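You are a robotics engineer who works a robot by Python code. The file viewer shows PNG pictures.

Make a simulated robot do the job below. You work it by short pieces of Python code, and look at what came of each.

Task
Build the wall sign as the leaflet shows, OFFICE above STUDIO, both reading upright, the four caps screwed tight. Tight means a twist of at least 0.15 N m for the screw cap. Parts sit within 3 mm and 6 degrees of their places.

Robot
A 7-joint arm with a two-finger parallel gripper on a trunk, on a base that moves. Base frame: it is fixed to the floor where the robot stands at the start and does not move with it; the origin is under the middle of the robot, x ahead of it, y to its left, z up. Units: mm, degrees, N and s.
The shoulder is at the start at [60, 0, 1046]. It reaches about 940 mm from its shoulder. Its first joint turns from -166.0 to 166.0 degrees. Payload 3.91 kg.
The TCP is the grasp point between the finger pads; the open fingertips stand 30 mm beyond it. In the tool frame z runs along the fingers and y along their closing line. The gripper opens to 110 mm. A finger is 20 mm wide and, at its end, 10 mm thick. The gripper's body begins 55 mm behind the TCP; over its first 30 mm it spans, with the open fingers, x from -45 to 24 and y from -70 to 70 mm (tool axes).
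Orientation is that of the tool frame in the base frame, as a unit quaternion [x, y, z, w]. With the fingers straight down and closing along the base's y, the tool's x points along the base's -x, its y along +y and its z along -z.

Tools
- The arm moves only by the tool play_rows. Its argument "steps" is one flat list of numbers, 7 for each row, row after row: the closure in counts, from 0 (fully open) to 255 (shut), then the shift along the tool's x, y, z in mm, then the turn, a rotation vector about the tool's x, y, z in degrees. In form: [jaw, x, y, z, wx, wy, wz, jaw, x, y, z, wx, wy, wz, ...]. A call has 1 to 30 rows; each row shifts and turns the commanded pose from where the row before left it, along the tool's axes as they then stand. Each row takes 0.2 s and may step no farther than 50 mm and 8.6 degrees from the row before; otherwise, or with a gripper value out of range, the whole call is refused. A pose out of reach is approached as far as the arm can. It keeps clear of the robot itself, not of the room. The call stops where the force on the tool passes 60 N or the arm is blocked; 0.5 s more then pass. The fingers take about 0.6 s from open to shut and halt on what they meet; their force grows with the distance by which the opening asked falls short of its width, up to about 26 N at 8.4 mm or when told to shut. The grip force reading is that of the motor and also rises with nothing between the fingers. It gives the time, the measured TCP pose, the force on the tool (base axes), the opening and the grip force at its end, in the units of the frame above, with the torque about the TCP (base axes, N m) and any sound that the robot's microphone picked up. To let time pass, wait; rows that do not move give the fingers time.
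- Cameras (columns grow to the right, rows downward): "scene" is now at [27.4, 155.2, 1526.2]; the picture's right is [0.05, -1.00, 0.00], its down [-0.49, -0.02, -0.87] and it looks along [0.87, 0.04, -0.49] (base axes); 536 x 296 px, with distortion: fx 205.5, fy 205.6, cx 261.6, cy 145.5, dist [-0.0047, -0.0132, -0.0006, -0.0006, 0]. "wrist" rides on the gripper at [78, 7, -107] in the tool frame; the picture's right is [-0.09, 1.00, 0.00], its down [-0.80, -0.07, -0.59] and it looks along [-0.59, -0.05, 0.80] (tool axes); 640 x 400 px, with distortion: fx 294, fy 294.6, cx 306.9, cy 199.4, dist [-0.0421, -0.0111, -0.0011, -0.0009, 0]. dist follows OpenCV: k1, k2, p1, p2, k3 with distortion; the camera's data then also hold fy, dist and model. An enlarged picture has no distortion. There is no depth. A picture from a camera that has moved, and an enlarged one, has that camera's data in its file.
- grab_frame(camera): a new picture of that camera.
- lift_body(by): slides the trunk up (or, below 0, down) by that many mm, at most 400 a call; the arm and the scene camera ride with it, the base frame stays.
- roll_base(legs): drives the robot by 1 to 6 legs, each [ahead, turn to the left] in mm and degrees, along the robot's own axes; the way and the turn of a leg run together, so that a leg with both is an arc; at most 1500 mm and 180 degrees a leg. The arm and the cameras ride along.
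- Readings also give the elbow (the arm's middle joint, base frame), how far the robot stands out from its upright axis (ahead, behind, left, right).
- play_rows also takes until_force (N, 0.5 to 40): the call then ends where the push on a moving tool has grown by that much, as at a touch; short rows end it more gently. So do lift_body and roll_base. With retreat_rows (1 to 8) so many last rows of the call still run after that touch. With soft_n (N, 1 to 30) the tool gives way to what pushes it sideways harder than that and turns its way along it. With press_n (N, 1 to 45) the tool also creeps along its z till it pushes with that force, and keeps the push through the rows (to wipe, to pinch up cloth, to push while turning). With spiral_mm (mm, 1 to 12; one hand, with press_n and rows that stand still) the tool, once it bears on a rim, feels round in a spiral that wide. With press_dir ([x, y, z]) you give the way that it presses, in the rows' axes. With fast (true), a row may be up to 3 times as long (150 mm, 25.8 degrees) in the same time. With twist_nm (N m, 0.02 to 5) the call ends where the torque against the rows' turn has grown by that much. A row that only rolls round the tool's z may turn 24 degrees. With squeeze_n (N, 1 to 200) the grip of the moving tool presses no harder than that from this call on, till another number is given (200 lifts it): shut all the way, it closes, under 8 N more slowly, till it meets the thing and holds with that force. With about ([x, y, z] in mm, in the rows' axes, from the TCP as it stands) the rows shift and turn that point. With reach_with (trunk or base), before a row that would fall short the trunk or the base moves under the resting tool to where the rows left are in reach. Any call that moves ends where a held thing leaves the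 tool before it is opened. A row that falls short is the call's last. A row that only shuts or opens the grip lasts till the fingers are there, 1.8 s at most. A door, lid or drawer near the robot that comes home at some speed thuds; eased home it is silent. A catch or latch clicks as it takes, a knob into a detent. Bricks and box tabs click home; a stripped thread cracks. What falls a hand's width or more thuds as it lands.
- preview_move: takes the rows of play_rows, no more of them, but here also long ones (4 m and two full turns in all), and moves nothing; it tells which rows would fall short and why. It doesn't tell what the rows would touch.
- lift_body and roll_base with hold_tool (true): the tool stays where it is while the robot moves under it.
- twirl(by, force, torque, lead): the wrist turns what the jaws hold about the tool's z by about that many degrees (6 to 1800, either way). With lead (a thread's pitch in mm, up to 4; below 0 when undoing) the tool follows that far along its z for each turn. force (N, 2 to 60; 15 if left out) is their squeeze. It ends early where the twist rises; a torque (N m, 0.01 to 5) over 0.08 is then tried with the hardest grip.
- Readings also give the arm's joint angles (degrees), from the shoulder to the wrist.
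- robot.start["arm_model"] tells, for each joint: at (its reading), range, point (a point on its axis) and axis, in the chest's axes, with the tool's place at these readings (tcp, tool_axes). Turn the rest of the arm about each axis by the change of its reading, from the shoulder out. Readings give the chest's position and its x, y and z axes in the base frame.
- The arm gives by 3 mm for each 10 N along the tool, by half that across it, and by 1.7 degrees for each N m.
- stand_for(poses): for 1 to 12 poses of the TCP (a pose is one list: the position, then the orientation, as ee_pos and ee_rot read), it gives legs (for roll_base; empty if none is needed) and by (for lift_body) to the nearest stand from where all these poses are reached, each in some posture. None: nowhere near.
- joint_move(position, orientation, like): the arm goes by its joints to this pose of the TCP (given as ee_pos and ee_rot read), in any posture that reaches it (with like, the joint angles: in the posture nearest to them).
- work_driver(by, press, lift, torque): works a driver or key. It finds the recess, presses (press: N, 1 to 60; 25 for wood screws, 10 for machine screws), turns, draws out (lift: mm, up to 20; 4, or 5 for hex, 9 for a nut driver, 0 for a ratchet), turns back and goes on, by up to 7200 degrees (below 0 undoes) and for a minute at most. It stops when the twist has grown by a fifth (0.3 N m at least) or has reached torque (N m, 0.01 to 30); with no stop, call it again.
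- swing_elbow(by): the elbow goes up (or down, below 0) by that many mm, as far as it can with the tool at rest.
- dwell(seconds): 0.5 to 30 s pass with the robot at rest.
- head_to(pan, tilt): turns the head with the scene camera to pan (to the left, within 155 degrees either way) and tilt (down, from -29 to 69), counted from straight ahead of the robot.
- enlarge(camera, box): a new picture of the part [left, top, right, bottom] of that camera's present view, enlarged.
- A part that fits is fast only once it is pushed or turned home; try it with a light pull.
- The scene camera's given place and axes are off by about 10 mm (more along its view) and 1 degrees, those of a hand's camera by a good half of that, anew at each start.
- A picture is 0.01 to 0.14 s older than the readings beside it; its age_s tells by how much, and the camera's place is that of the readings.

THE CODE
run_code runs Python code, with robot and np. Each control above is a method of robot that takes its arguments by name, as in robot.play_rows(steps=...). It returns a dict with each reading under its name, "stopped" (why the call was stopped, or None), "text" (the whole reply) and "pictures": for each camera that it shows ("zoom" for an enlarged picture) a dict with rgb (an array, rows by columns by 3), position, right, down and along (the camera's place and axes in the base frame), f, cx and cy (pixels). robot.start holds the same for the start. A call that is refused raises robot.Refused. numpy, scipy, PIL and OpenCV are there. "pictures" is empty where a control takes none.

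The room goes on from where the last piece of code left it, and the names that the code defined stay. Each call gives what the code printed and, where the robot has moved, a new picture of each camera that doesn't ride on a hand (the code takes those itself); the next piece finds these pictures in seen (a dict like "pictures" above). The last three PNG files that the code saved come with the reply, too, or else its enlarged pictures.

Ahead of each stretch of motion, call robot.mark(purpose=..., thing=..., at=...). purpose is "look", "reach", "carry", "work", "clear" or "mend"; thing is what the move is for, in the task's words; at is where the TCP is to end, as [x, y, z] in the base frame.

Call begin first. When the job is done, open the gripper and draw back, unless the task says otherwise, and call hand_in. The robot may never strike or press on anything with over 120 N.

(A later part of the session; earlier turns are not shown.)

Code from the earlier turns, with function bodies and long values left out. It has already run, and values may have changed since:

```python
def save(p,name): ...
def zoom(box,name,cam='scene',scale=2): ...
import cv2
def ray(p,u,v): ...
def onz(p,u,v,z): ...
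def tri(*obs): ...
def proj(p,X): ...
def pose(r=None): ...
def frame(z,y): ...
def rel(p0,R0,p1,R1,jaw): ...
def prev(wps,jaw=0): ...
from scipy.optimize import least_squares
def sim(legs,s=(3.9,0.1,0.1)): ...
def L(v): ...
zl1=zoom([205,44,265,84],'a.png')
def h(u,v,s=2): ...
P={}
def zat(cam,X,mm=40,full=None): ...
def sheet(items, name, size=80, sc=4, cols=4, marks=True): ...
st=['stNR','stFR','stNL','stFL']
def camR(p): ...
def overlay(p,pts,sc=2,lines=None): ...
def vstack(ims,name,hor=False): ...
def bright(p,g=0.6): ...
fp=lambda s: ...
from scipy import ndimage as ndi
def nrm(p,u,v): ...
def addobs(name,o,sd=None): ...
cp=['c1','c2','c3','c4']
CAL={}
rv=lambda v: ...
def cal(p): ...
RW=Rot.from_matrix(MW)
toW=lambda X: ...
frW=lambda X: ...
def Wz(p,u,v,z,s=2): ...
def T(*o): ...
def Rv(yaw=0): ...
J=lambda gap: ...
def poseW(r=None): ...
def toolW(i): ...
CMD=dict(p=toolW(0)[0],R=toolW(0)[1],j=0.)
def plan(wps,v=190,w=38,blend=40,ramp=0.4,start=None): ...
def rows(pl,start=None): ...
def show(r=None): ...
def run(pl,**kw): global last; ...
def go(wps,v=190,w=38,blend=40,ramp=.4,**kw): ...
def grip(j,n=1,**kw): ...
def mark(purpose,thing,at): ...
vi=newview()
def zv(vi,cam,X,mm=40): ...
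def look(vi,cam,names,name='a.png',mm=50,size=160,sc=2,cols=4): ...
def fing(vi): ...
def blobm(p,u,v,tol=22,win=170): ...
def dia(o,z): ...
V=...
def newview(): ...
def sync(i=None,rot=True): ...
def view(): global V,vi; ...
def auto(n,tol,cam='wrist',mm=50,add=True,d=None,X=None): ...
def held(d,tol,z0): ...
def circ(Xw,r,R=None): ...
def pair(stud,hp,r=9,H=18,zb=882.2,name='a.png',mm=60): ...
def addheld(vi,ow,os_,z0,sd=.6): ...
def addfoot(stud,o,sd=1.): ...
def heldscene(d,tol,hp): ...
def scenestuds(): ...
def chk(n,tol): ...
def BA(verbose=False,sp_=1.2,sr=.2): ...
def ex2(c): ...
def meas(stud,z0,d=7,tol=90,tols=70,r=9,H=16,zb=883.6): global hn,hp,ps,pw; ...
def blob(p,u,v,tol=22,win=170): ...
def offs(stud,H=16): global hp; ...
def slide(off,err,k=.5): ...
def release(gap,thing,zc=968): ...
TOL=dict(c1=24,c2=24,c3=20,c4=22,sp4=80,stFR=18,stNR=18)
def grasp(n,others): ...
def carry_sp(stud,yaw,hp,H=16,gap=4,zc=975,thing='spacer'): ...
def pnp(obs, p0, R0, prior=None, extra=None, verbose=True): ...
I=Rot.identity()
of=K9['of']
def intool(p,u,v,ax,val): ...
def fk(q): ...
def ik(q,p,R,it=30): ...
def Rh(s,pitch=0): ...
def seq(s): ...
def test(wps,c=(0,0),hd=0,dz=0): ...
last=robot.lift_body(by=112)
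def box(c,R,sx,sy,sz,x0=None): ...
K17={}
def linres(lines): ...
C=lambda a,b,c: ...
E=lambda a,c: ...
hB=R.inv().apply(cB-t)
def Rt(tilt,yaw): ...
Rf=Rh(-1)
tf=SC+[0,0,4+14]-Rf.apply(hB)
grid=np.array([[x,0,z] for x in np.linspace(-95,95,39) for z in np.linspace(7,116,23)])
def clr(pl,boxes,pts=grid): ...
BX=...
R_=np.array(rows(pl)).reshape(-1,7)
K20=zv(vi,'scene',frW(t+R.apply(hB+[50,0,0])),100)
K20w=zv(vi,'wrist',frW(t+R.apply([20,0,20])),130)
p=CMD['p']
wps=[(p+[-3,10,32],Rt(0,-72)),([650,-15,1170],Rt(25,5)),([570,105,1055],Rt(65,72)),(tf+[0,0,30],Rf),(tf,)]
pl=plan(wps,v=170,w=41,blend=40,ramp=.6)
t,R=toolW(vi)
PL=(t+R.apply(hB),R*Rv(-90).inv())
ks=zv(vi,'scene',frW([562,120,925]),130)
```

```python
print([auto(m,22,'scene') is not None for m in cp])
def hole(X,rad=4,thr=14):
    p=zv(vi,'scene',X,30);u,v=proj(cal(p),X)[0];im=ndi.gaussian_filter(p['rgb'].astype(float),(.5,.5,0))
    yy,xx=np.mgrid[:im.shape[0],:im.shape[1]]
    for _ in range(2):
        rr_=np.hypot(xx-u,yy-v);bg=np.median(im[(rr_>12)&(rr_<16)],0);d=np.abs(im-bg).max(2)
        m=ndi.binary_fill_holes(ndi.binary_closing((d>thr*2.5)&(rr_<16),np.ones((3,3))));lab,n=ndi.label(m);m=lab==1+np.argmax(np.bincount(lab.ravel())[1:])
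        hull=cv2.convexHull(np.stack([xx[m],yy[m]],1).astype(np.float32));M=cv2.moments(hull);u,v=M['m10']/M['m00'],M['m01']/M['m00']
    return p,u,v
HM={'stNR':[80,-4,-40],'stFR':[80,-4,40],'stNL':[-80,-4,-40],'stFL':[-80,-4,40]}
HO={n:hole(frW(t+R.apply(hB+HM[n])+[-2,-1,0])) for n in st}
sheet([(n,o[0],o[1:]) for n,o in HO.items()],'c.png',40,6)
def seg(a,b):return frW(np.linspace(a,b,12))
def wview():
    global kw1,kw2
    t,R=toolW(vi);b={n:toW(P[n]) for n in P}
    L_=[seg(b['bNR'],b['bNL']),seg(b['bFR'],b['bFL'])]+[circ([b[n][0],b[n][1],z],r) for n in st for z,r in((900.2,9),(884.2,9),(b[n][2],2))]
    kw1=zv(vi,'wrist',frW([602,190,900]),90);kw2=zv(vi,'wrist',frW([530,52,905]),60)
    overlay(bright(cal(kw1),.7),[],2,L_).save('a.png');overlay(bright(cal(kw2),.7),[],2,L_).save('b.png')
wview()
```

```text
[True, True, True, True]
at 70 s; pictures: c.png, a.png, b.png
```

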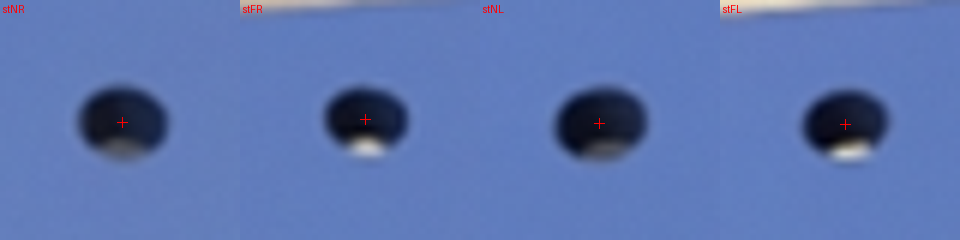

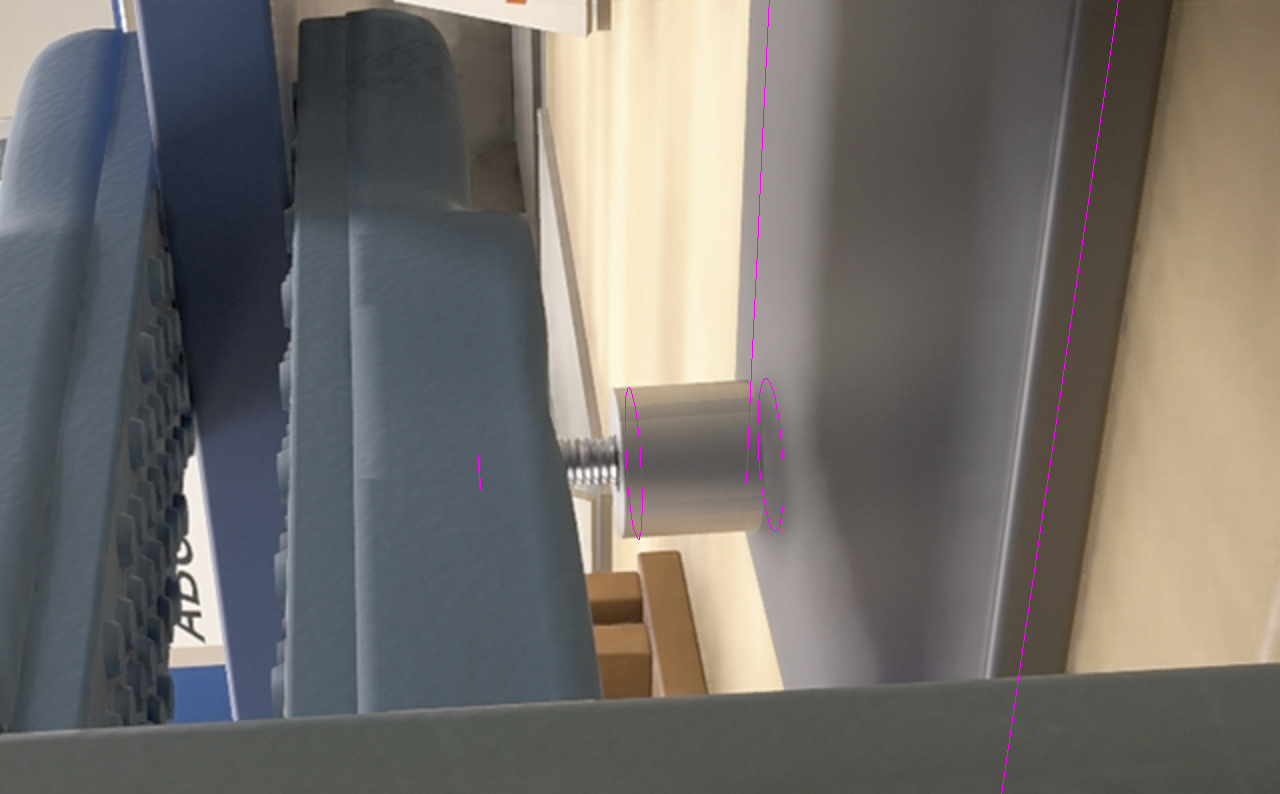

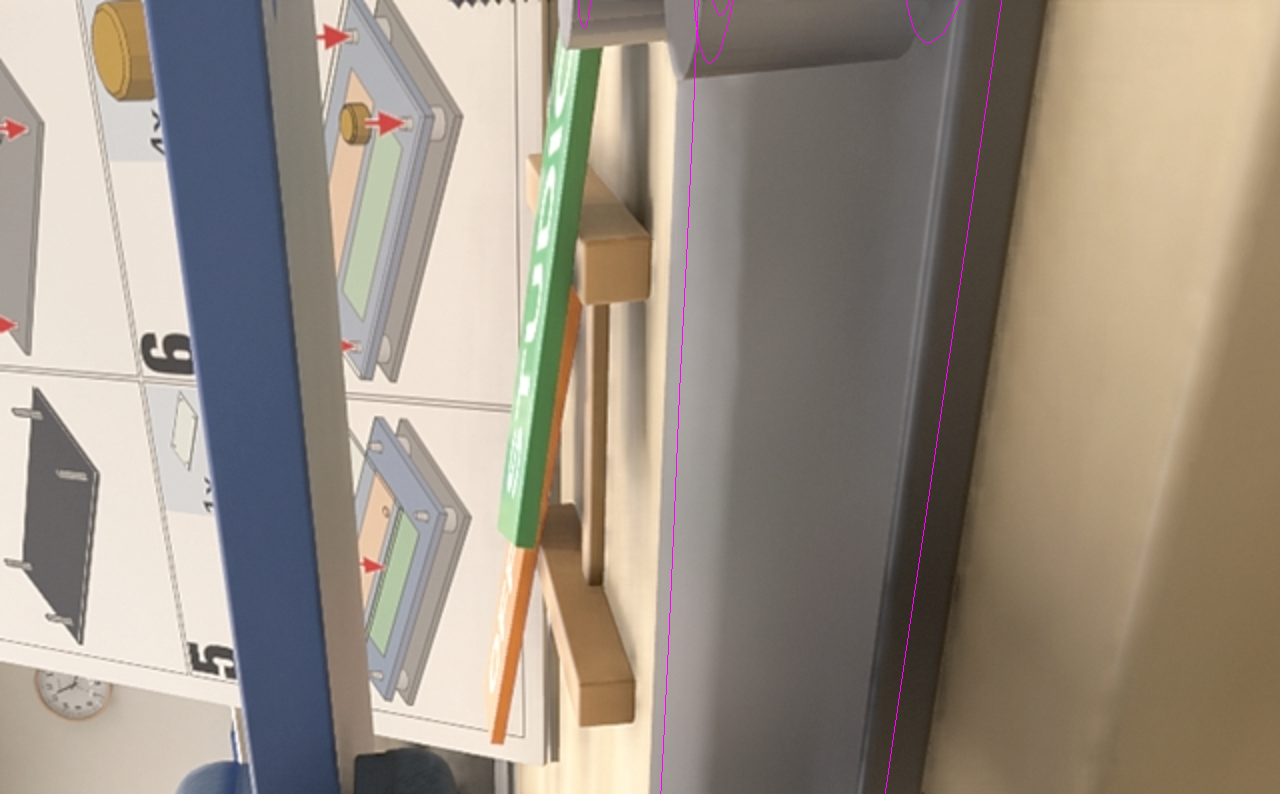

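```python
BA()
def camray(p,u,v):
    d=np.array([(u-p['cx'])/p['f']/CAL['kw'],(v-p['cy'])/p['f']/CAL['kw'],1]);return CAL['Rw'].apply(d/np.linalg.norm(d))
def jfit(wl,hl,sp_,h0,R0=None,hsd=(1,1,1,1.5,.7,1.5),ex0=(),exsd=(),i=None):
    t0,Rt0=toolW(vi if i is None else i);R0=R0 or I
    def un(x):return t0+x[:3],rv(x[3:6])*Rt0,h0+x[6:9],rv(x[9:12])*R0,np.array(ex0)+x[12:]
    def ld(l,A,B):
        d=camray(*l[:3]);n=np.cross(A-CAL['tw'],B-CAL['tw']);return n@d/np.linalg.norm(n)*l[0]['f']
    cs=[cal(o[0]) for o in sp_]
    def f(x):
        t,R,hh,Rh_,e=un(x);r=[x/np.r_[[2]*3,[.25]*3,hsd,exsd]]
        for l in wl:
            A,B=l[3](e) if callable(l[3]) else l[3];r.append([ld(l,R.inv().apply(A-t),R.inv().apply(B-t))/l[4]])
        for l in hl:
            A,B=l[3](e) if callable(l[3]) else l[3];r.append([ld(l,hh+Rh_.apply(A),hh+Rh_.apply(B))/l[4]])
        for c,o in zip(cs,sp_):r.append((proj(c,frW(t+R.apply(hh+Rh_.apply(o[3](e) if callable(o[3]) else o[3]))))[0]-o[1:3])/o[4])
        return np.concatenate(r)
    so=least_squares(f,np.zeros(12+len(ex0)));t,R,hh,Rh_,e=un(so.x);sd=np.sqrt(np.diag(np.linalg.inv(so.jac.T@so.jac)))
    print('x',so.x,'\nsd',sd,'\nres',so.fun[12+len(ex0):].round(1));print('tool',t,'err',t-CMD['p'],(R*CMD['R'].inv()).as_rotvec(degrees=True))
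    return t,R,hh,Rh_
SW={n:toW(P[n]) for n in st};SC=np.mean(list(SW.values()),0)
# e: half width of plates, base top z, thickness
bn=lambda e:(np.array([SC[0]-e[0]+.3,0,e[1]-.3]),np.array([SC[0]-e[0]+.3,240,e[1]-.3]))
bfar=lambda e:(np.array([SC[0]+e[0]-.7,0,e[1]]),np.array([SC[0]+e[0]-.7,240,e[1]]))
ax=lambda n,d=(0,0,0):(SW[n]+d,SW[n]+d-[0,0,30])
he=lambda sy,sz:(lambda e:(np.array([90,sy*e[2]/2,sz*e[0]]),np.array([-90,sy*e[2]/2,sz*e[0]])))
wl=[(kw1,*h(1076,2),bn,2),(kw1,*h(989,677),bn,2),(kw2,*h(950,2),bn,2),(kw2,*h(862,790),bn,2),(kw1,*h(749,2),bfar,1),(kw1,*h(737,378),bfar,1),(kw2,*h(678,90),bfar,1),(kw2,*h(649,790),bfar,1),
    (kw1,*h(590,462),ax('stFL'),1),(kw2,*h(620,45),ax('stNR',np.array([0,3,0])),1.5)]
hl=[(kw2,*h(153,2),he(-1,-1),1),(kw2,*h(252,790),he(-1,-1),1),(kw2,*h(263,40),he(1,-1),1),(kw2,*h(341,790),he(1,-1),1),(kw2,*h(309,2),he(1,1),1),(kw2,*h(373,750),he(1,1),1),(kw1,*h(136,2),he(-1,-1),1),(kw1,*h(232,718),he(-1,-1),1),(kw1,*h(270,2),he(1,-1),1)]
t,R,hB2,RB2=jfit(wl,hl,[(*HO[n],HM[n],.5) for n in st],hB,ex0=(54.5,884.2,8),exsd=(.5,.3,.2))
for n in st:print(n,t+R.apply(hB2+RB2.apply(HM[n])+[0,8,0])-SW[n])
T21=(t,R);kw21=(kw1,kw2)
```

```text
chi2 134.9 393 wrist [-1.19  4.25 -5.5   0.42 -0.1  -0.44] scene [-0.91 -1.02 -4.27 -0.09  0.51 -0.62] [-0.3   0.3   0.06 -0.03]
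x [-3.94 -4.14 -1.07  0.23  0.29  0.4  -2.97  0.45  1.99  0.15  0.45  0.16 -0.34 -0.02 -0.17] 
sd [0.69 0.29 0.42 0.11 0.14 0.19 0.31 0.12 0.56 0.12 0.2  0.09 0.42 0.28 0.11] 
res [-0.2 -0.7  2.3 -0.8  0.6 -0.6 -0.8  0.2 -1.1  2.1 -2.2  1.1  1.6 -0.7  1.3 -0.3 -0.   0.4 -0.6  1.4  0.9  0.2 -0.7  0.1  0.8 -1.  -1. ]
tool [500.02 113.89 934.94] err [-0.94 -4.69 -0.48] [0.07 0.17 0.31]
stNR [ 0.91 -1.35 12.45]
stFR [ 1.05 -1.46 12.43]
stNL [ 1.12 -1.32 13.07]
stFL [ 1.26 -1.42 13.05]
at 70 s; pictures: none, as the robot has not moved
```

```python
wl[-1]=(kw2,*h(470,5),ax('stFR',np.array([0,3,0])),1.5)
wl+=[(kw2,*h(800,68),ax('stNR',np.array([0,9,0])),4),(kw2,*h(620,45),ax('stFR',np.array([0,9.7,0])),2.5)]
t,R,hB2,RB2=jfit(wl,hl,[(*HO[n],HM[n],.5) for n in st],hB,ex0=(54.5,884.2,8),exsd=(.5,.3,.2))
offs_=np.array([t+R.apply(hB2+RB2.apply(HM[n])+[0,8,0])-SW[n] for n in st]);print(offs_)
T21=(t,R)
```

```text
x [-3.   -1.52 -1.37  0.17  0.25 -0.19 -1.03  0.52  1.3   0.15 -0.07  0.11 -0.36 -0.04 -0.19] 
sd [0.58 0.45 0.4  0.11 0.14 0.2  0.35 0.12 0.5  0.12 0.21 0.09 0.42 0.28 0.1 ] 
res [-0.2 -0.3  1.9 -0.8  0.5 -0.4 -1.   0.2 -0.6  2.1 -0.6 -0.4 -2.1  1.1  1.6 -0.6  1.2 -0.2 -0.   0.3 -0.6  0.9  0.9  0.2 -0.8 -0.1  0.8 -0.8 -1. ]
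tool [500.96 116.51 934.64] err [ 0.   -2.07 -0.78] [ 0.01  0.13 -0.28]
[[ 1.1  -1.26 12.24]
 [ 1.24 -1.48 12.28]
 [ 1.51 -1.24 12.56]
 [ 1.65 -1.44 12.61]]
at 70 s; pictures: none, as the robot has not moved
```

```python
m=offs_.mean(0);tg=CMD['p']-m+[0,0,2]
mark('carry','blue holder plate',tg-[0,0,20])
go([(tg,)],v=30)
def hview(hh,off=(0,0,0)):
    global HO,ks
    view();t,R=toolW(vi)
    HO={n:hole(frW(t+off+R.apply(hh+HM[n]))) for n in st}
    print([auto(m,22,'scene') is not None for m in cp]);BA()
    sheet([(n,o[0],o[1:]) for n,o in HO.items()],'c.png',40,6);wview()
hview(hB2,[-3,-1.5,-1.4])
```

```text
t 71.5 pos [499.96 120.95 924.4 ] err [ 0.38  1.02 -0.59] [-0.27 -0.22 -0.05] F [ 0.17 -0.65 -2.  ] T [ 0.03  0.08 -0.06] gap 7.7 grip 25.8 stop None
    ["joints allow a turn about the tool's z of: [260.0, -20.0]"]
view 22 tool [499.78 121.3  924.43] err [ 0.19  1.37 -0.56] [-0.25 -0.21 -0.1 ] scene [ 789.5  547.7 1609.6] q [-86.2  96.8 -46.1 134.8  52.  -62.4 -27.4]
[True, True, True, True]
chi2 136.5 407 wrist [-1.19  4.25 -5.51  0.42 -0.1  -0.44] scene [-0.89 -1.   -4.28 -0.09  0.5  -0.62] [-0.3   0.3   0.06 -0.02]
at 71 s; pictures: scene, c.png, a.png, b.png
```

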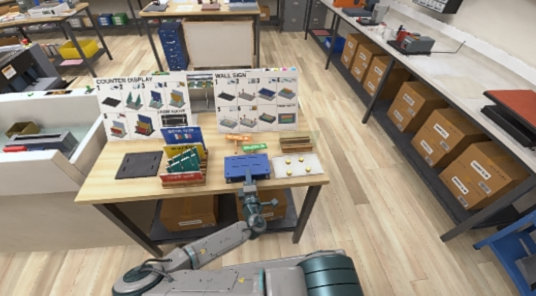

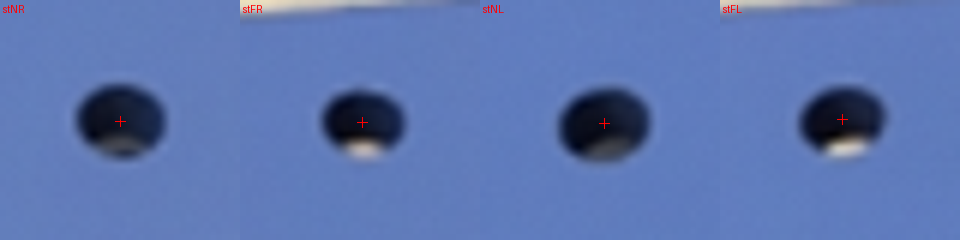

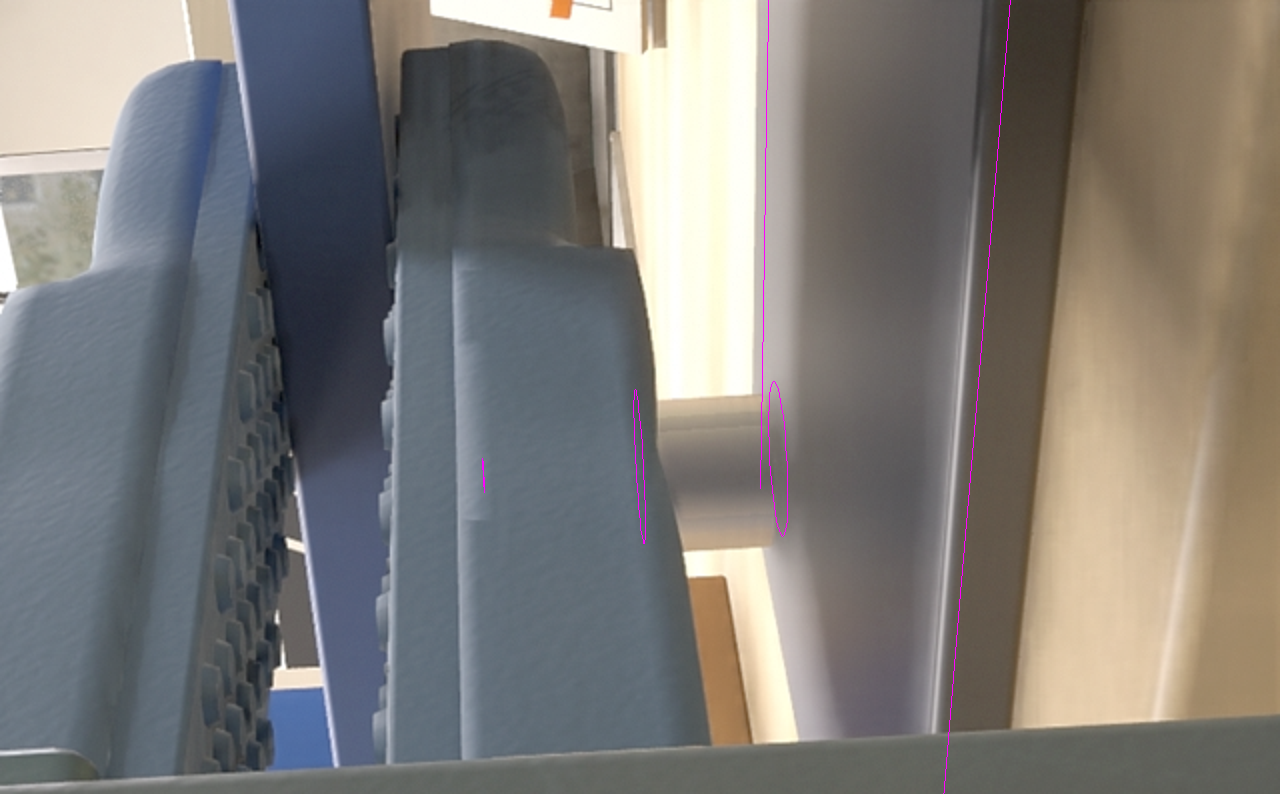

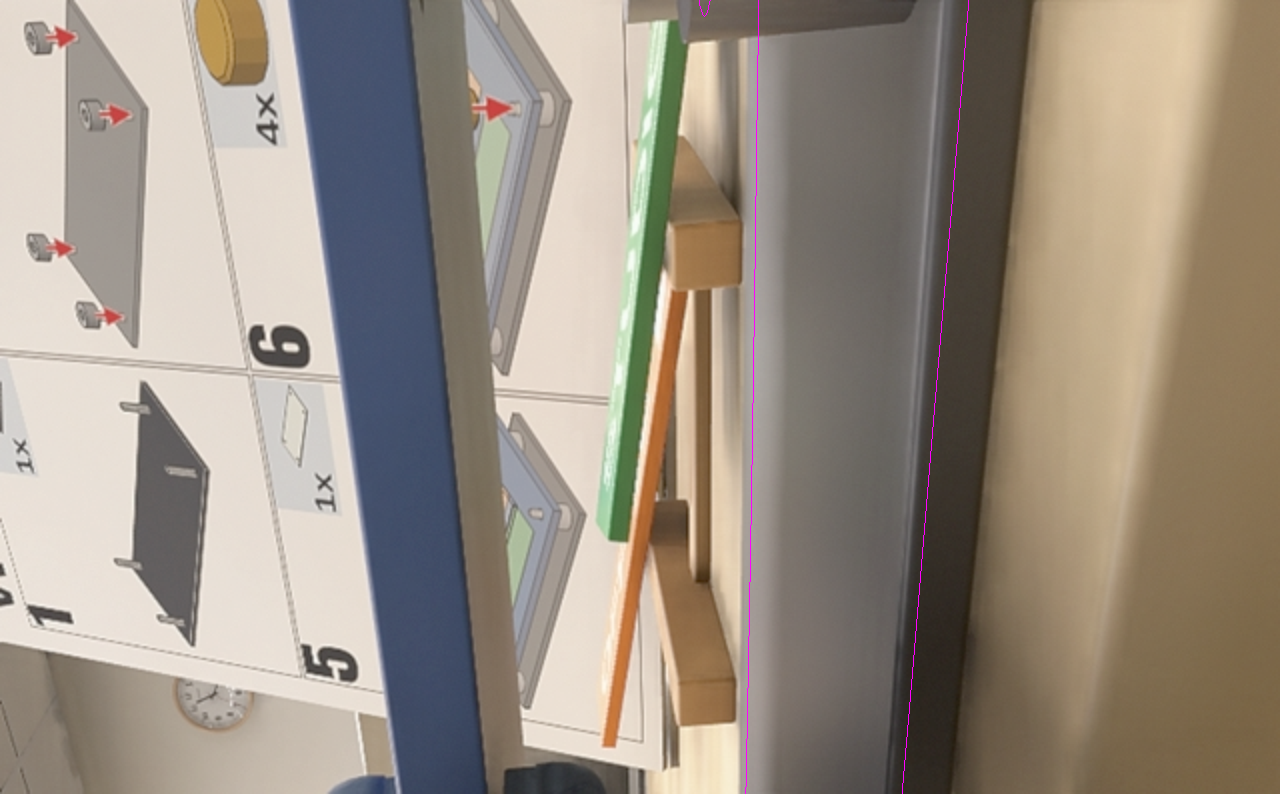

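```python
wl=[(kw1,*h(963,350),bn,2),(kw1,*h(935,730),bn,2),(kw2,*h(952,2),bn,2),(kw2,*h(889,790),bn,2),(kw1,*h(758,2),bfar,1),(kw1,*h(753,393),bfar,1),(kw2,*h(749,60),bfar,1),(kw2,*h(738,790),bfar,1),
    (kw2,*h(800,33),ax('stNR',np.array([0,9,0])),4),(kw2,*h(650,21),ax('stFR',np.array([0,9.7,0])),2.5)]
t,R,hB3,RB3=jfit(wl,hl,[(*HO[n],HM[n],.5) for n in st],hB,ex0=(54.5,884.2,8),exsd=(.5,.3,.2))
offs_=np.array([t+R.apply(hB3+RB3.apply(HM[n])+[0,8,0])-SW[n] for n in st]);print(offs_)
T22=(t,R);kw22=(kw1,kw2)
```

```text
x [-0.25 -1.47 -1.33  0.02  0.08 -0.11 -0.23  0.56  0.39  0.2   0.06  0.13 -0.28 -0.06 -0.24] 
sd [0.99 0.5  0.42 0.11 0.13 0.22 0.46 0.13 0.8  0.12 0.23 0.09 0.45 0.28 0.11] 
res [ 0.3 -0.  -0.2  0.3 -0.3 -0.3 -0.3  0.5  0.1  0.3 -2.1  1.   1.8 -0.6  1.1 -0.4 -0.1  0.2 -0.4  0.4  0.3  0.3 -0.6 -0.1  0.8 -0.5 -0.8]
tool [499.5  119.86 923.09] err [-0.08 -0.07 -1.9 ] [-0.23 -0.12 -0.22]
[[-1.37  1.38  1.01]
 [-1.23  1.07  1.46]
 [-0.75  1.41  0.72]
 [-0.61  1.1   1.18]]
at 71 s; pictures: none, as the robot has not moved
```

```python
p=CMD['p'].copy();Q=rv([.1,.15,.15])*CMD['R']
pl=[(p+[.8,-.9,-d],Q,255) for d in (0,.6,1.6,3,5,8,11,14,16.5,18,18.7)]
run(pl,until_force=5)
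view();print(toolW(vi)[0]-CMD['p'])
ks=zv(vi,'scene',frW([562,120,905]),130);overlay(bright(cal(ks),.8),[P[n] for n in st]).save('c.png');wview()
```

```text
t 74.0 pos [501.49 117.98 906.9 ] err [ 1.11 -1.05  0.61] [-0.25 -0.05 -0.12] F [ 0.54 -0.83 -0.6 ] T [-0.04  0.09  0.03] gap 7.7 grip 26.2 stop None
    ["joints allow a turn about the tool's z of: [260.0, -20.0]"]
view 23 tool [501.46 118.56 906.98] err [ 1.07 -0.47  0.69] [-0.21 -0.06 -0.17] scene [ 789.5  547.6 1609.6] q [-85.6  98.7 -44.6 132.8  53.9 -62.7 -27.9]
[ 1.07 -0.47  0.69]
at 74 s; pictures: scene, c.png, a.png, b.png
```

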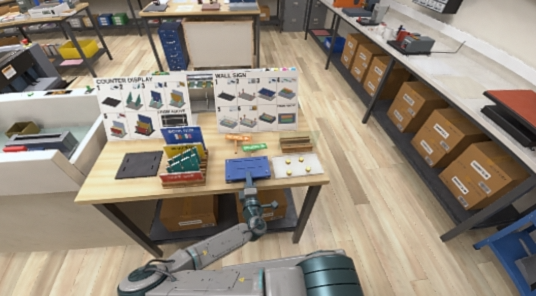

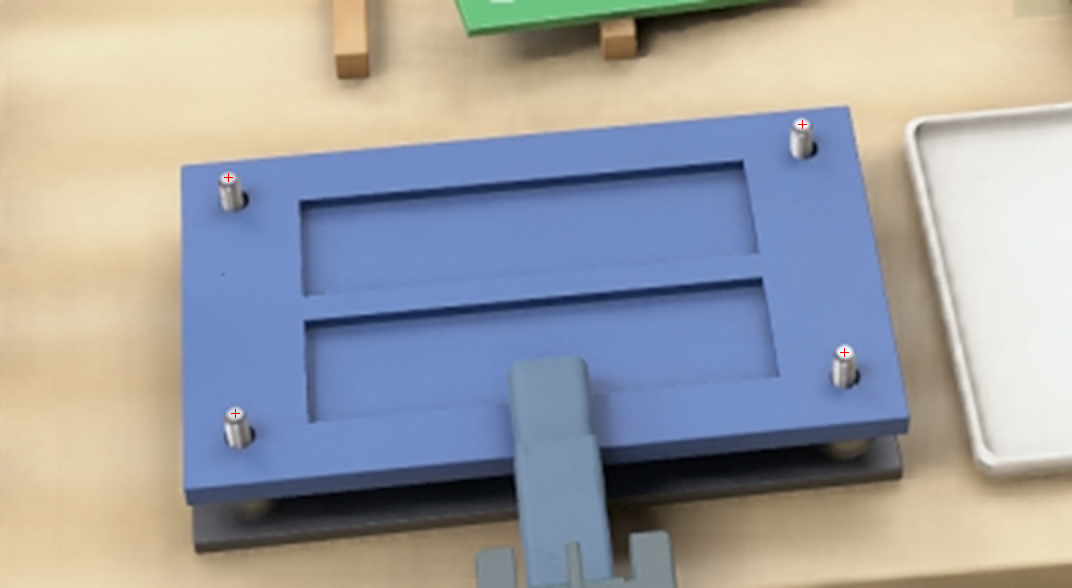

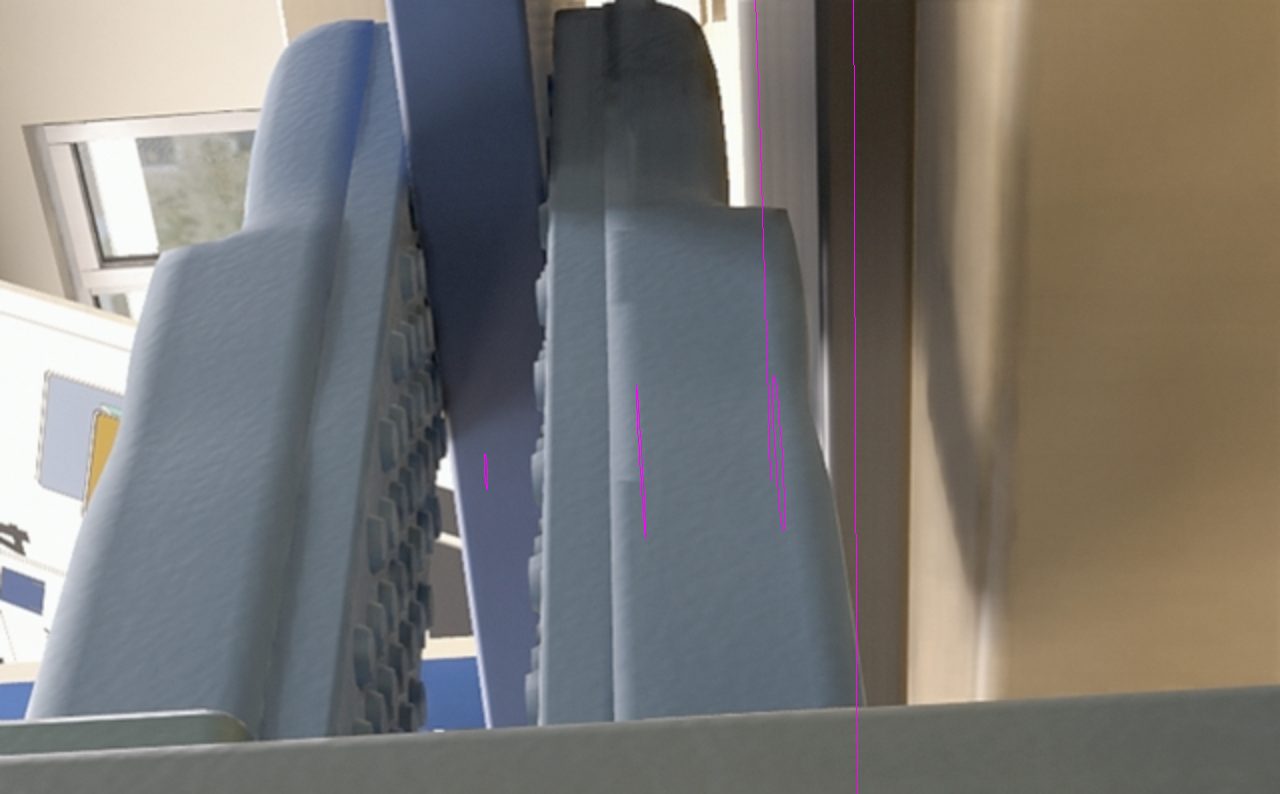

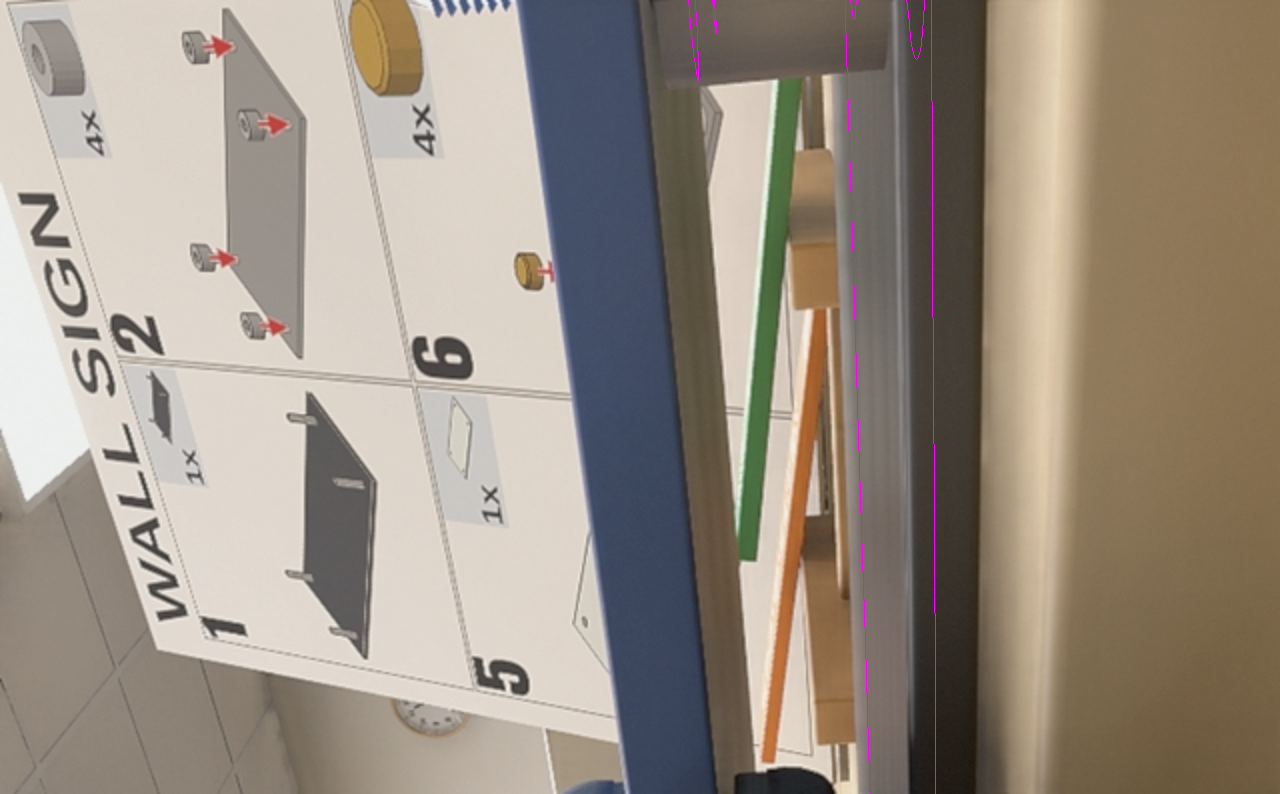

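```python
FIX={21:T21,22:T22}
def applyfix():
    for i,(t,R) in FIX.items():CAL['wrist'][i]=(frW(t+R.apply(CAL['tw'])),(RW*R*CAL['Rw']).as_matrix())
scenestuds();BA();applyfix()
o17=K17['of'];a21=kw21[1];a22=kw22[1]
# strip model: top face centre; e: half width-16, half length-60, thickness-3
Cs=lambda a,b,c=0:(lambda e:[a*(16+e[0]),b*(60+e[1]),-c*(3+e[2])])
obO=[(of,*h(320,260),Cs(1,1)),(of,*h(310,331),Cs(-1,1)),(of,*h(739,308),Cs(1,-1)),(of,*h(740,380),Cs(-1,-1)),
 (o17,*h(205,762-588),Cs(1,1)),(o17,*h(197,834-588),Cs(-1,1)),(o17,*h(591,803-588),Cs(1,-1)),(o17,*h(591,875-588),Cs(-1,-1)),
 (a21,*h(491,742),Cs(-1,1),1.5),(a21,*h(502,744),Cs(-1,1,1),1.5),(a22,*h(603,746),Cs(-1,1),1.5),(a22,*h(614,747),Cs(-1,1,1),1.5)]
SO=pnp(obO,[764,151,894],rv([10,0,0]),[20,20,20,5,2,8,2,2,1])
obS=[(of,*h(591,448),Cs(1,1)),(of,*h(620,527),Cs(-1,1)),(of,*h(1004,413),Cs(1,-1)),(of,*h(1043,490),Cs(-1,-1)),
 (o17,*h(455,950-588),Cs(1,1)),(o17,*h(483,1029-588),Cs(-1,1)),(o17,*h(835,907-588),Cs(1,-1)),(o17,*h(870,983-588),Cs(-1,-1)),
 (a21,*h(499,526),Cs(1,1),1.5),(a21,*h(514,545),Cs(-1,1),1.5),(a21,*h(531,548),Cs(-1,1,1),1.5),(a22,*h(597,521),Cs(1,1),1.5),(a22,*h(609,540),Cs(-1,1),1.5),(a22,*h(627,542),Cs(-1,1,1),1.5)]
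SS=pnp(obS,[695,74,894],rv([10,0,0]),[20,20,20,5,2,10,2,2,1])
print(SO[1].as_matrix(),SS[1].as_matrix())
print('pockets',[Wz(ks,*q,908.3) for q in [(300,201),(744,161),(759,252),(303,296),(304,321),(763,277),(778,376),(308,422)]])
print('holder',[Wz(ks,*q,908.3) for q in [(181,166),(849,106),(910,416),(185,490)]])
# leaflet: top left corner from two scene views
lf=zv(vi,'scene',frW([900,250,1040]),120);overlay(lf,[]).save('a.png')
```

```text
chi2 138.4 421 wrist [-1.2   4.24 -5.51  0.42 -0.1  -0.44] scene [-0.96 -1.01 -4.33 -0.09  0.51 -0.62] [-0.3   0.3   0.06 -0.02]
pnp [767.62 150.28 891.79] [ 0.02 -0.86 -5.11  0.06  1.81 -0.63] sd [0.82 0.13 0.7  0.41 1.69 0.48 0.55 0.15 0.59] res [ 1.  -0.4  1.5 -0.2  0.5  1.1  0.   0.2 -0.3 -0.2 -0.1 -0.5 -0.6 -0.4 -0.1 -1.2  1.   1.8  0.2  1.4  0.8  1.3  0.1  1.2  0.2 -0.  -0.1  0.  -0.4 -0.6  0.
  0.9 -0.6]
pnp [692.18  73.28 892.56] [-0.56 -1.53 10.7   0.53  1.41 -0.33] sd [0.58 0.14 0.55 0.51 0.8  0.4  0.27 0.31 0.45] res [ 1.1 -1.4  2.3 -0.6  0.4  0.5 -0.1 -0.7  0.7 -0.7  1.  -0.4 -0.3  0.5 -0.2 -0.2  0.8  2.   1.3  2.2  0.4  1.6  1.2  1.1  0.8  1.1 -0.4  0.9 -0.1 -0.  -0.1
 -0.1 -0.8  1.1  0.3  0.7 -0.3]
[[ 1.    0.09 -0.03]
 [-0.09  0.98 -0.17]
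 [ 0.01  0.17  0.98]] [[ 0.98 -0.19  0.01]
 [ 0.19  0.97 -0.16]
 [ 0.03  0.16  0.99]]
pockets [array([600.07, 181.17, 908.3 ]), array([599.43,  56.52, 908.3 ]), array([566.54,  56.67, 908.3 ]), array([566.63, 181.58, 908.3 ]), array([558.1 , 181.63, 908.3 ]), array([557.79,  56.74, 908.3 ]), array([524.29,  57.24, 908.3 ]), array([524.77, 181.83, 908.3 ])]
holder [array([616.85, 213.82, 908.3 ]), array([616.15,  23.95, 908.3 ]), array([507.14,  24.45, 908.3 ]), array([507.29, 214.06, 908.3 ])]
at 74 s; pictures: a.png
```

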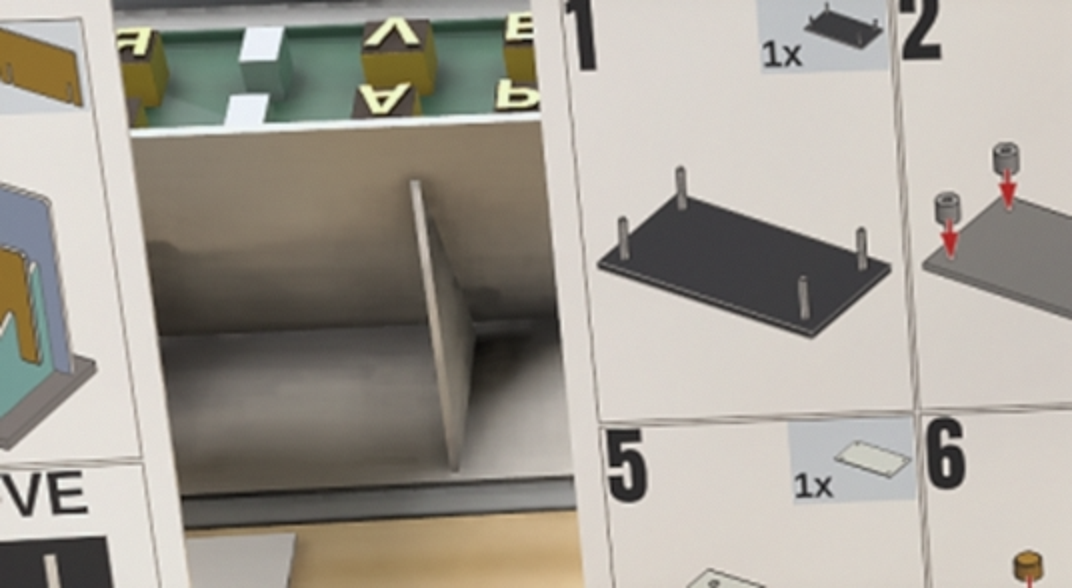

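```python
print('leaflet top left',T((zl1,149,68),(kw2,157,649)))
def stripgrasp(S,dy=-11,below=3.5):
    Rg=S[1]*Rv(-90);return S[0]+S[1].apply([0,dy,30-below]),Rg
SS=(SS[0],rv([9.4,0,0])*rv([0,0,10.85]));SO=(SO[0],rv([10,0,0])*rv([0,0,-5.1]))
tg,Rg=stripgrasp(SS);up=-Rg.apply([0,0,1]);print(tg)
p=CMD['p'].copy()
wps=[(p+[-36,0,0],),(p+[-34,0,45],),([545,105,1010],Rt(65,72)),([640,60,1030],Rt(25,5),J(48)),(tg+up*70,Rg),(tg+up*22,)]
pl=plan(wps,v=150,w=41.5,blend=14,ramp=.5,start=dict(CMD,j=J(14)));print(len(pl))
def simarm(pl,every=1):
    q=np.array(last['joint angles']);CH=toW(last['chest position'])
    for i,(a,A,j) in enumerate(pl):
        q,e=ik(q,a-CH,A);f=fk(q)[2]+CH
        if i%every==0 or i==len(pl)-1:print(a.round(),'tip',(a+A.apply([0,0,30])).round(),'cam',(a+A.apply([95,10,-110])).round(),q.round(),round(e,3),f[3].round(),f[5].round())
simarm(pl)
print(robot.preview_move(steps=rows(pl[1::2]+pl[-1:]))['text'])
```

```text
leaflet top left (array([ 966.36,  242.65, 1143.29]), [0.31, 0.31])
[694.25  58.29 916.94]
31
[495. 119. 906.] tip [525. 119. 906.] cam [385.  24. 896.] [-86.  99. -44. 134.  54. -63. -28.] 0.0 [ 112.  372. 1075.] [290. 118. 907.]
[477. 119. 906.] tip [507. 119. 906.] cam [367.  24. 896.] [-88.  98. -42. 135.  56. -64. -27.] 0.0 [  98.  374. 1076.] [272. 118. 907.]
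[465. 119. 928.] tip [495. 119. 928.] cam [356.  24. 918.] [-90.  96. -42. 140.  55. -64. -26.] 0.0 [  88.  378. 1093.] [260. 118. 929.]
[472. 118. 955.] tip [502. 118. 954.] cam [362.  23. 946.] [-89.  92. -46. 143.  48. -64. -24.] 0.0 [  96.  381. 1121.] [267. 118. 961.]
[492. 114. 970.] tip [522. 114. 966.] cam [379.  22. 967.] [-85.  85. -52. 144.  34. -63. -19.] 0.0 [ 127.  379. 1171.] [ 289.  117. 1000.]
[513. 111. 986.] tip [542. 110. 978.] cam [398.  21. 988.] [-80.  76. -56. 144.  20. -60. -17.] 0.0 [ 157.  366. 1227.] [ 315.  114. 1038.]
[ 534.  107. 1001.] tip [561. 107. 990.] cam [ 418.   19. 1009.] [-76.  67. -60. 142.   6. -56. -15.] 0.0 [ 183.  341. 1287.] [ 343.  109. 1076.]
[ 550.  102. 1010.] tip [576. 102. 997.] cam [ 430.   19. 1022.] [-72.  60. -61. 139.  -2. -49. -12.] 0.0 [ 199.  314. 1332.] [ 366.  106. 1102.]
[ 559.   98. 1013.] tip [585.  97. 998.] cam [ 434.   25. 1025.] [-69.  55. -59. 137.  -6. -42.  -8.] 0.0 [ 207.  293. 1360.] [ 383.  109. 1117.]
[ 569.   93. 1015.] tip [594.  91. 998.] cam [ 439.   30. 1030.] [-66.  50. -57. 134.  -9. -35.  -4.] 0.0 [ 216.  268. 1385.] [ 402.  110. 1132.]
[ 579.   89. 1017.] tip [603.  86. 998.] cam [ 445.   36. 1035.] [-61.  46. -54. 131. -12. -27.  -0.] 0.0 [ 226.  240. 1408.] [ 421.  109. 1146.]
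[ 589.   84. 1019.] tip [611.  81. 999.] cam [ 452.   41. 1042.] [-56.  41. -49. 127. -15. -20.   4.] 0.0 [ 238.  209. 1428.] [ 442.  106. 1160.]
[ 599.   79. 1021.] tip [619.  76. 999.] cam [ 460.   47. 1050.] [-48.  37. -41. 124. -18. -13.   9.] 0.0 [ 250.  174. 1444.] [ 463.  100. 1173.]
[ 609.   75. 1024.] tip [ 627.   72. 1000.] cam [ 470.   52. 1058.] [-38.  34. -31. 120. -21.  -5.  13.] 0.0 [ 263.  134. 1455.] [ 485.   93. 1185.]
[ 619.   70. 1026.] tip [ 636.   68. 1001.] cam [ 480.   56. 1068.] [-26.  32. -19. 116. -22.   2.  16.] 0.0 [ 276.   93. 1462.] [ 507.   84. 1197.]
[ 629.   65. 1028.] tip [ 644.   64. 1002.] cam [ 492.   59. 1078.] [-14.  32.  -7. 111. -20.   9.  16.] 0.0 [ 288.   55. 1462.] [ 529.   74. 1207.]
[ 639.   61. 1027.] tip [ 652.   61. 1000.] cam [ 505.   62. 1086.] [ -5.  33.   2. 107. -16.  15.  15.] 0.0 [ 300.   27. 1457.] [ 551.   62. 1213.]
[ 644.   59. 1025.] tip [656.  59. 998.] cam [ 515.   74. 1090.] [ -6.  34.   1. 104. -12.  20.  19.] 0.0 [ 306.   28. 1451.] [ 565.   62. 1215.]
[ 649.   58. 1022.] tip [660.  57. 994.] cam [ 525.   86. 1093.] [ -6.  36.   0. 101.  -9.  24.  24.] 0.0 [ 314.   31. 1444.] [ 579.   62. 1215.]
[ 654.   57. 1018.] tip [663.  56. 990.] cam [ 538.   97. 1096.] [-7. 37. -1. 98. -6. 27. 29.] 0.0 [ 322.   34. 1437.] [ 593.   62. 1214.]
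[ 659.   55. 1014.] tip [667.  55. 985.] cam [ 552.  107. 1099.] [-7. 39. -2. 95. -3. 31. 34.] 0.0 [ 330.   36. 1429.] [ 606.   60. 1213.]
[ 664.   54. 1011.] tip [670.  54. 981.] cam [ 568.  115. 1101.] [-7. 41. -3. 92. -0. 35. 38.] 0.0 [ 338.   37. 1420.] [ 620.   56. 1211.]
[ 669.   53. 1007.] tip [674.  53. 977.] cam [ 585.  122. 1104.] [-7. 43. -3. 88.  3. 39. 43.] 0.0 [ 346.   37. 1411.] [ 634.   52. 1209.]
[ 674.   52. 1003.] tip [678.  53. 973.] cam [ 603.  126. 1106.] [-7. 45. -4. 85.  6. 43. 48.] 0.0 [ 355.   36. 1402.] [ 647.   47. 1206.]
[679.  51. 999.] tip [681.  52. 969.] cam [ 623.  129. 1108.] [-7. 47. -5. 82.  9. 46. 53.] 0.0 [ 363.   35. 1392.] [ 660.   40. 1202.]
[684.  49. 995.] tip [685.  52. 965.] cam [ 642.  129. 1109.] [-6. 49. -5. 79. 11. 49. 58.] 0.0 [ 371.   32. 1381.] [ 672.   33. 1199.]
[688.  49. 990.] tip [689.  52. 961.] cam [ 662.  128. 1110.] [-6. 50. -6. 76. 14. 52. 63.] 0.0 [ 378.   30. 1371.] [ 682.   24. 1194.]
[691.  48. 986.] tip [691.  53. 956.] cam [ 680.  125. 1109.] [-5. 52. -6. 74. 17. 55. 69.] 0.0 [ 384.   26. 1362.] [ 690.   16. 1188.]
[694.  51. 962.] tip [694.  56. 932.] cam [ 686.  127. 1086.] [-5. 55. -6. 73. 18. 54. 70.] 0.0 [ 394.   27. 1347.] [ 694.   17. 1164.]
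[694.  54. 944.] tip [694.  59. 915.] cam [ 686.  130. 1068.] [-5. 56. -6. 73. 18. 52. 69.] 0.0 [ 399.   28. 1337.] [ 694.   20. 1147.]
[694.  55. 939.] tip [694.  60. 909.] cam [ 686.  131. 1063.] [-5. 57. -6. 73. 18. 52. 69.] 0.0 [ 400.   29. 1334.] [ 694.   21. 1141.]
every row is in reach
at 74 s; pictures: scene
```

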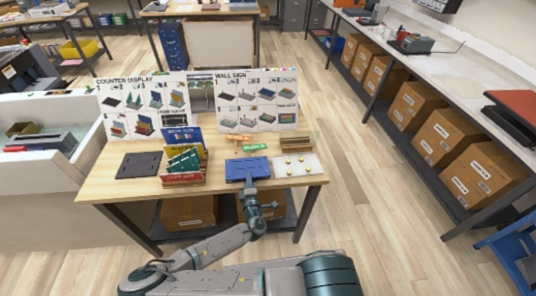

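```python
mark('clear','blue holder plate',p+[-40,0,0])
grip(J(14))
assert 11.5<last['finger_gap']<18 and np.linalg.norm(last['wrist_force'])<5
wps=[(p+[-41,0,0],),(p+[-34,0,45],),([548,105,1010],Rt(65,72)),([640,60,1030],Rt(25,5),J(46)),(tg+up*70,Rg),(tg+up*20,)]
pl=plan(wps,v=170,w=42.5,blend=12,ramp=.5);print(len(pl),[a[0].round() for a in pl[:5]])
mark('reach','STUDIO strip',tg)
run(pl);view()
def rect(c,R,sx,sy,dz=0):
    l=np.array([[a*sx/2,b*sy/2,dz] for a,b in((1,1),(-1,1),(-1,-1),(1,-1),(1,1))])
    return frW(c+R.apply(np.concatenate([np.linspace(l[i],l[i+1],12) for i in range(4)])))
overlay(cal(V['wrist']),[P[n] for n in st+cp],2,[rect(*SS,32.5,123.3),rect(*SO,32.5,123.3)]).save('a.png')
```

```text
t 74.6 pos [501.67 118.35 906.7 ] err [ 1.29 -0.68  0.41] [-0.25 -0.05 -0.12] F [-0.31 -0.04  0.  ] T [0.   0.   0.05] gap 13.5 grip 0.1 stop None
    ['mean force: [0.07, -0.04, 0.08]', "joints allow a turn about the tool's z of: [260.0, -20.0]"]
30 [array([494., 119., 906.]), array([474., 119., 906.]), array([463., 119., 930.]), array([475., 118., 957.]), array([497., 114., 973.])]
t 81.3 pos [694.74  55.94 937.1 ] err [0.49 0.92 0.43] [-0.22 -0.16 -0.2 ] F [-0.12 -0.08 -0.2 ] T [ 0.01 -0.02  0.  ] gap 46.5 grip 0.1 stop None
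    ["joints allow a turn about the tool's z of: [120.0, -280.0]"]
view 24 tool [694.58  55.84 937.61] err [0.33 0.81 0.94] [-0.16 -0.17 -0.13] scene [ 789.2  547.6 1610.2] q [-11.1  58.1 -16.5  72.9  29.3  53.3  63.3]
at 81 s; pictures: scene, a.png
```

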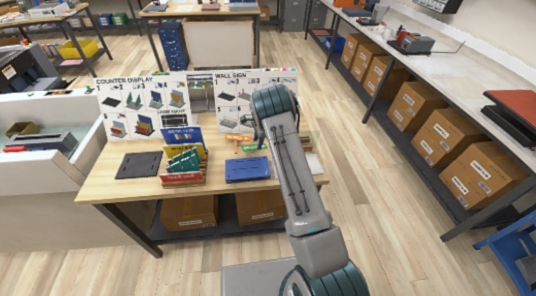

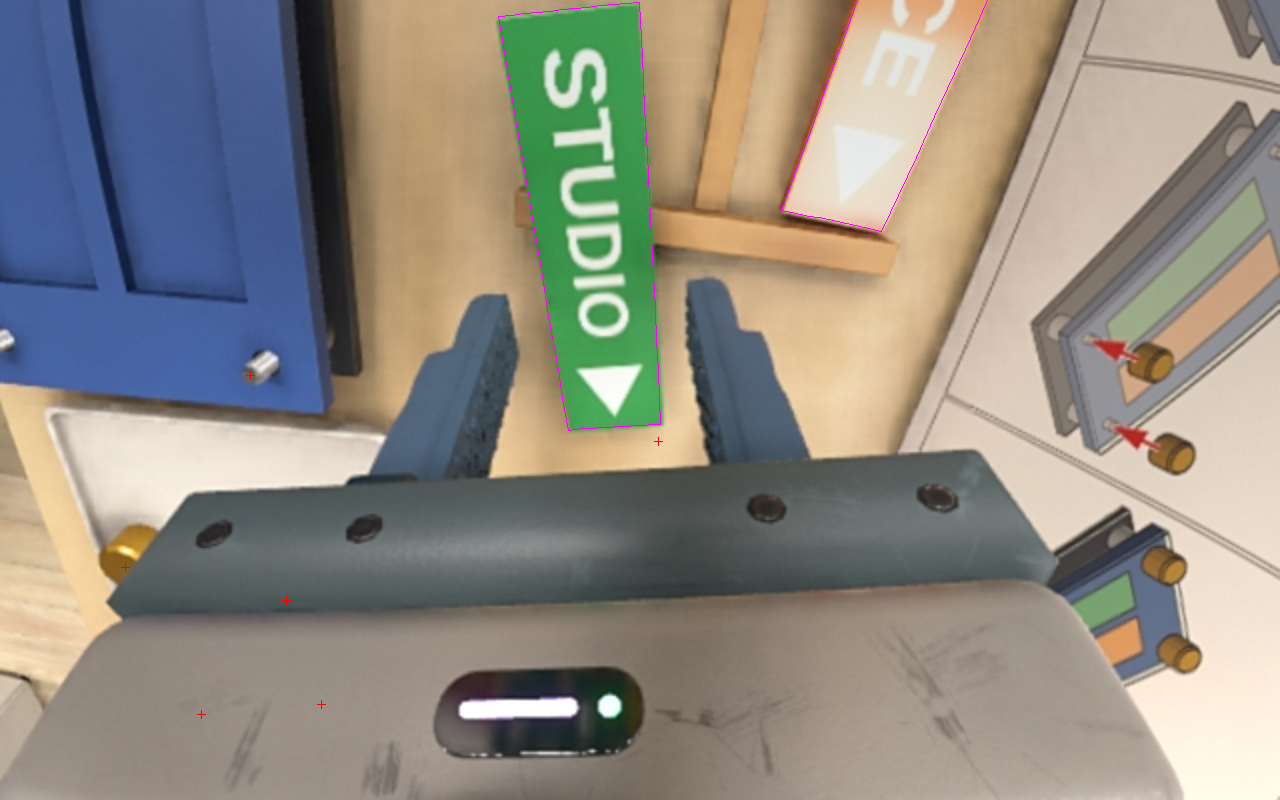

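```python
for pre,S_ in(('gS',SS),('gO',SO)):
    for nm,a,b in(('FL',1,1),('NL',-1,1),('FR',1,-1),('NR',-1,-1)):P[pre+nm]=frW(S_[0]+S_[1].apply([a*16.25,b*61.65,0]))
gS=['gS'+x for x in('FL','NL','FR','NR')];gO=['gO'+x for x in('FL','NL','FR','NR')]
bk=look(vi,'wrist',gS+gO[2:]+['stFR','stNR'],'a.png',mm=25,size=106,sc=3)
bs=look(vi,'scene',gS+gO,'b.png',size=53,sc=6)
```

```text
at 81 s; pictures: a.png, b.png
```

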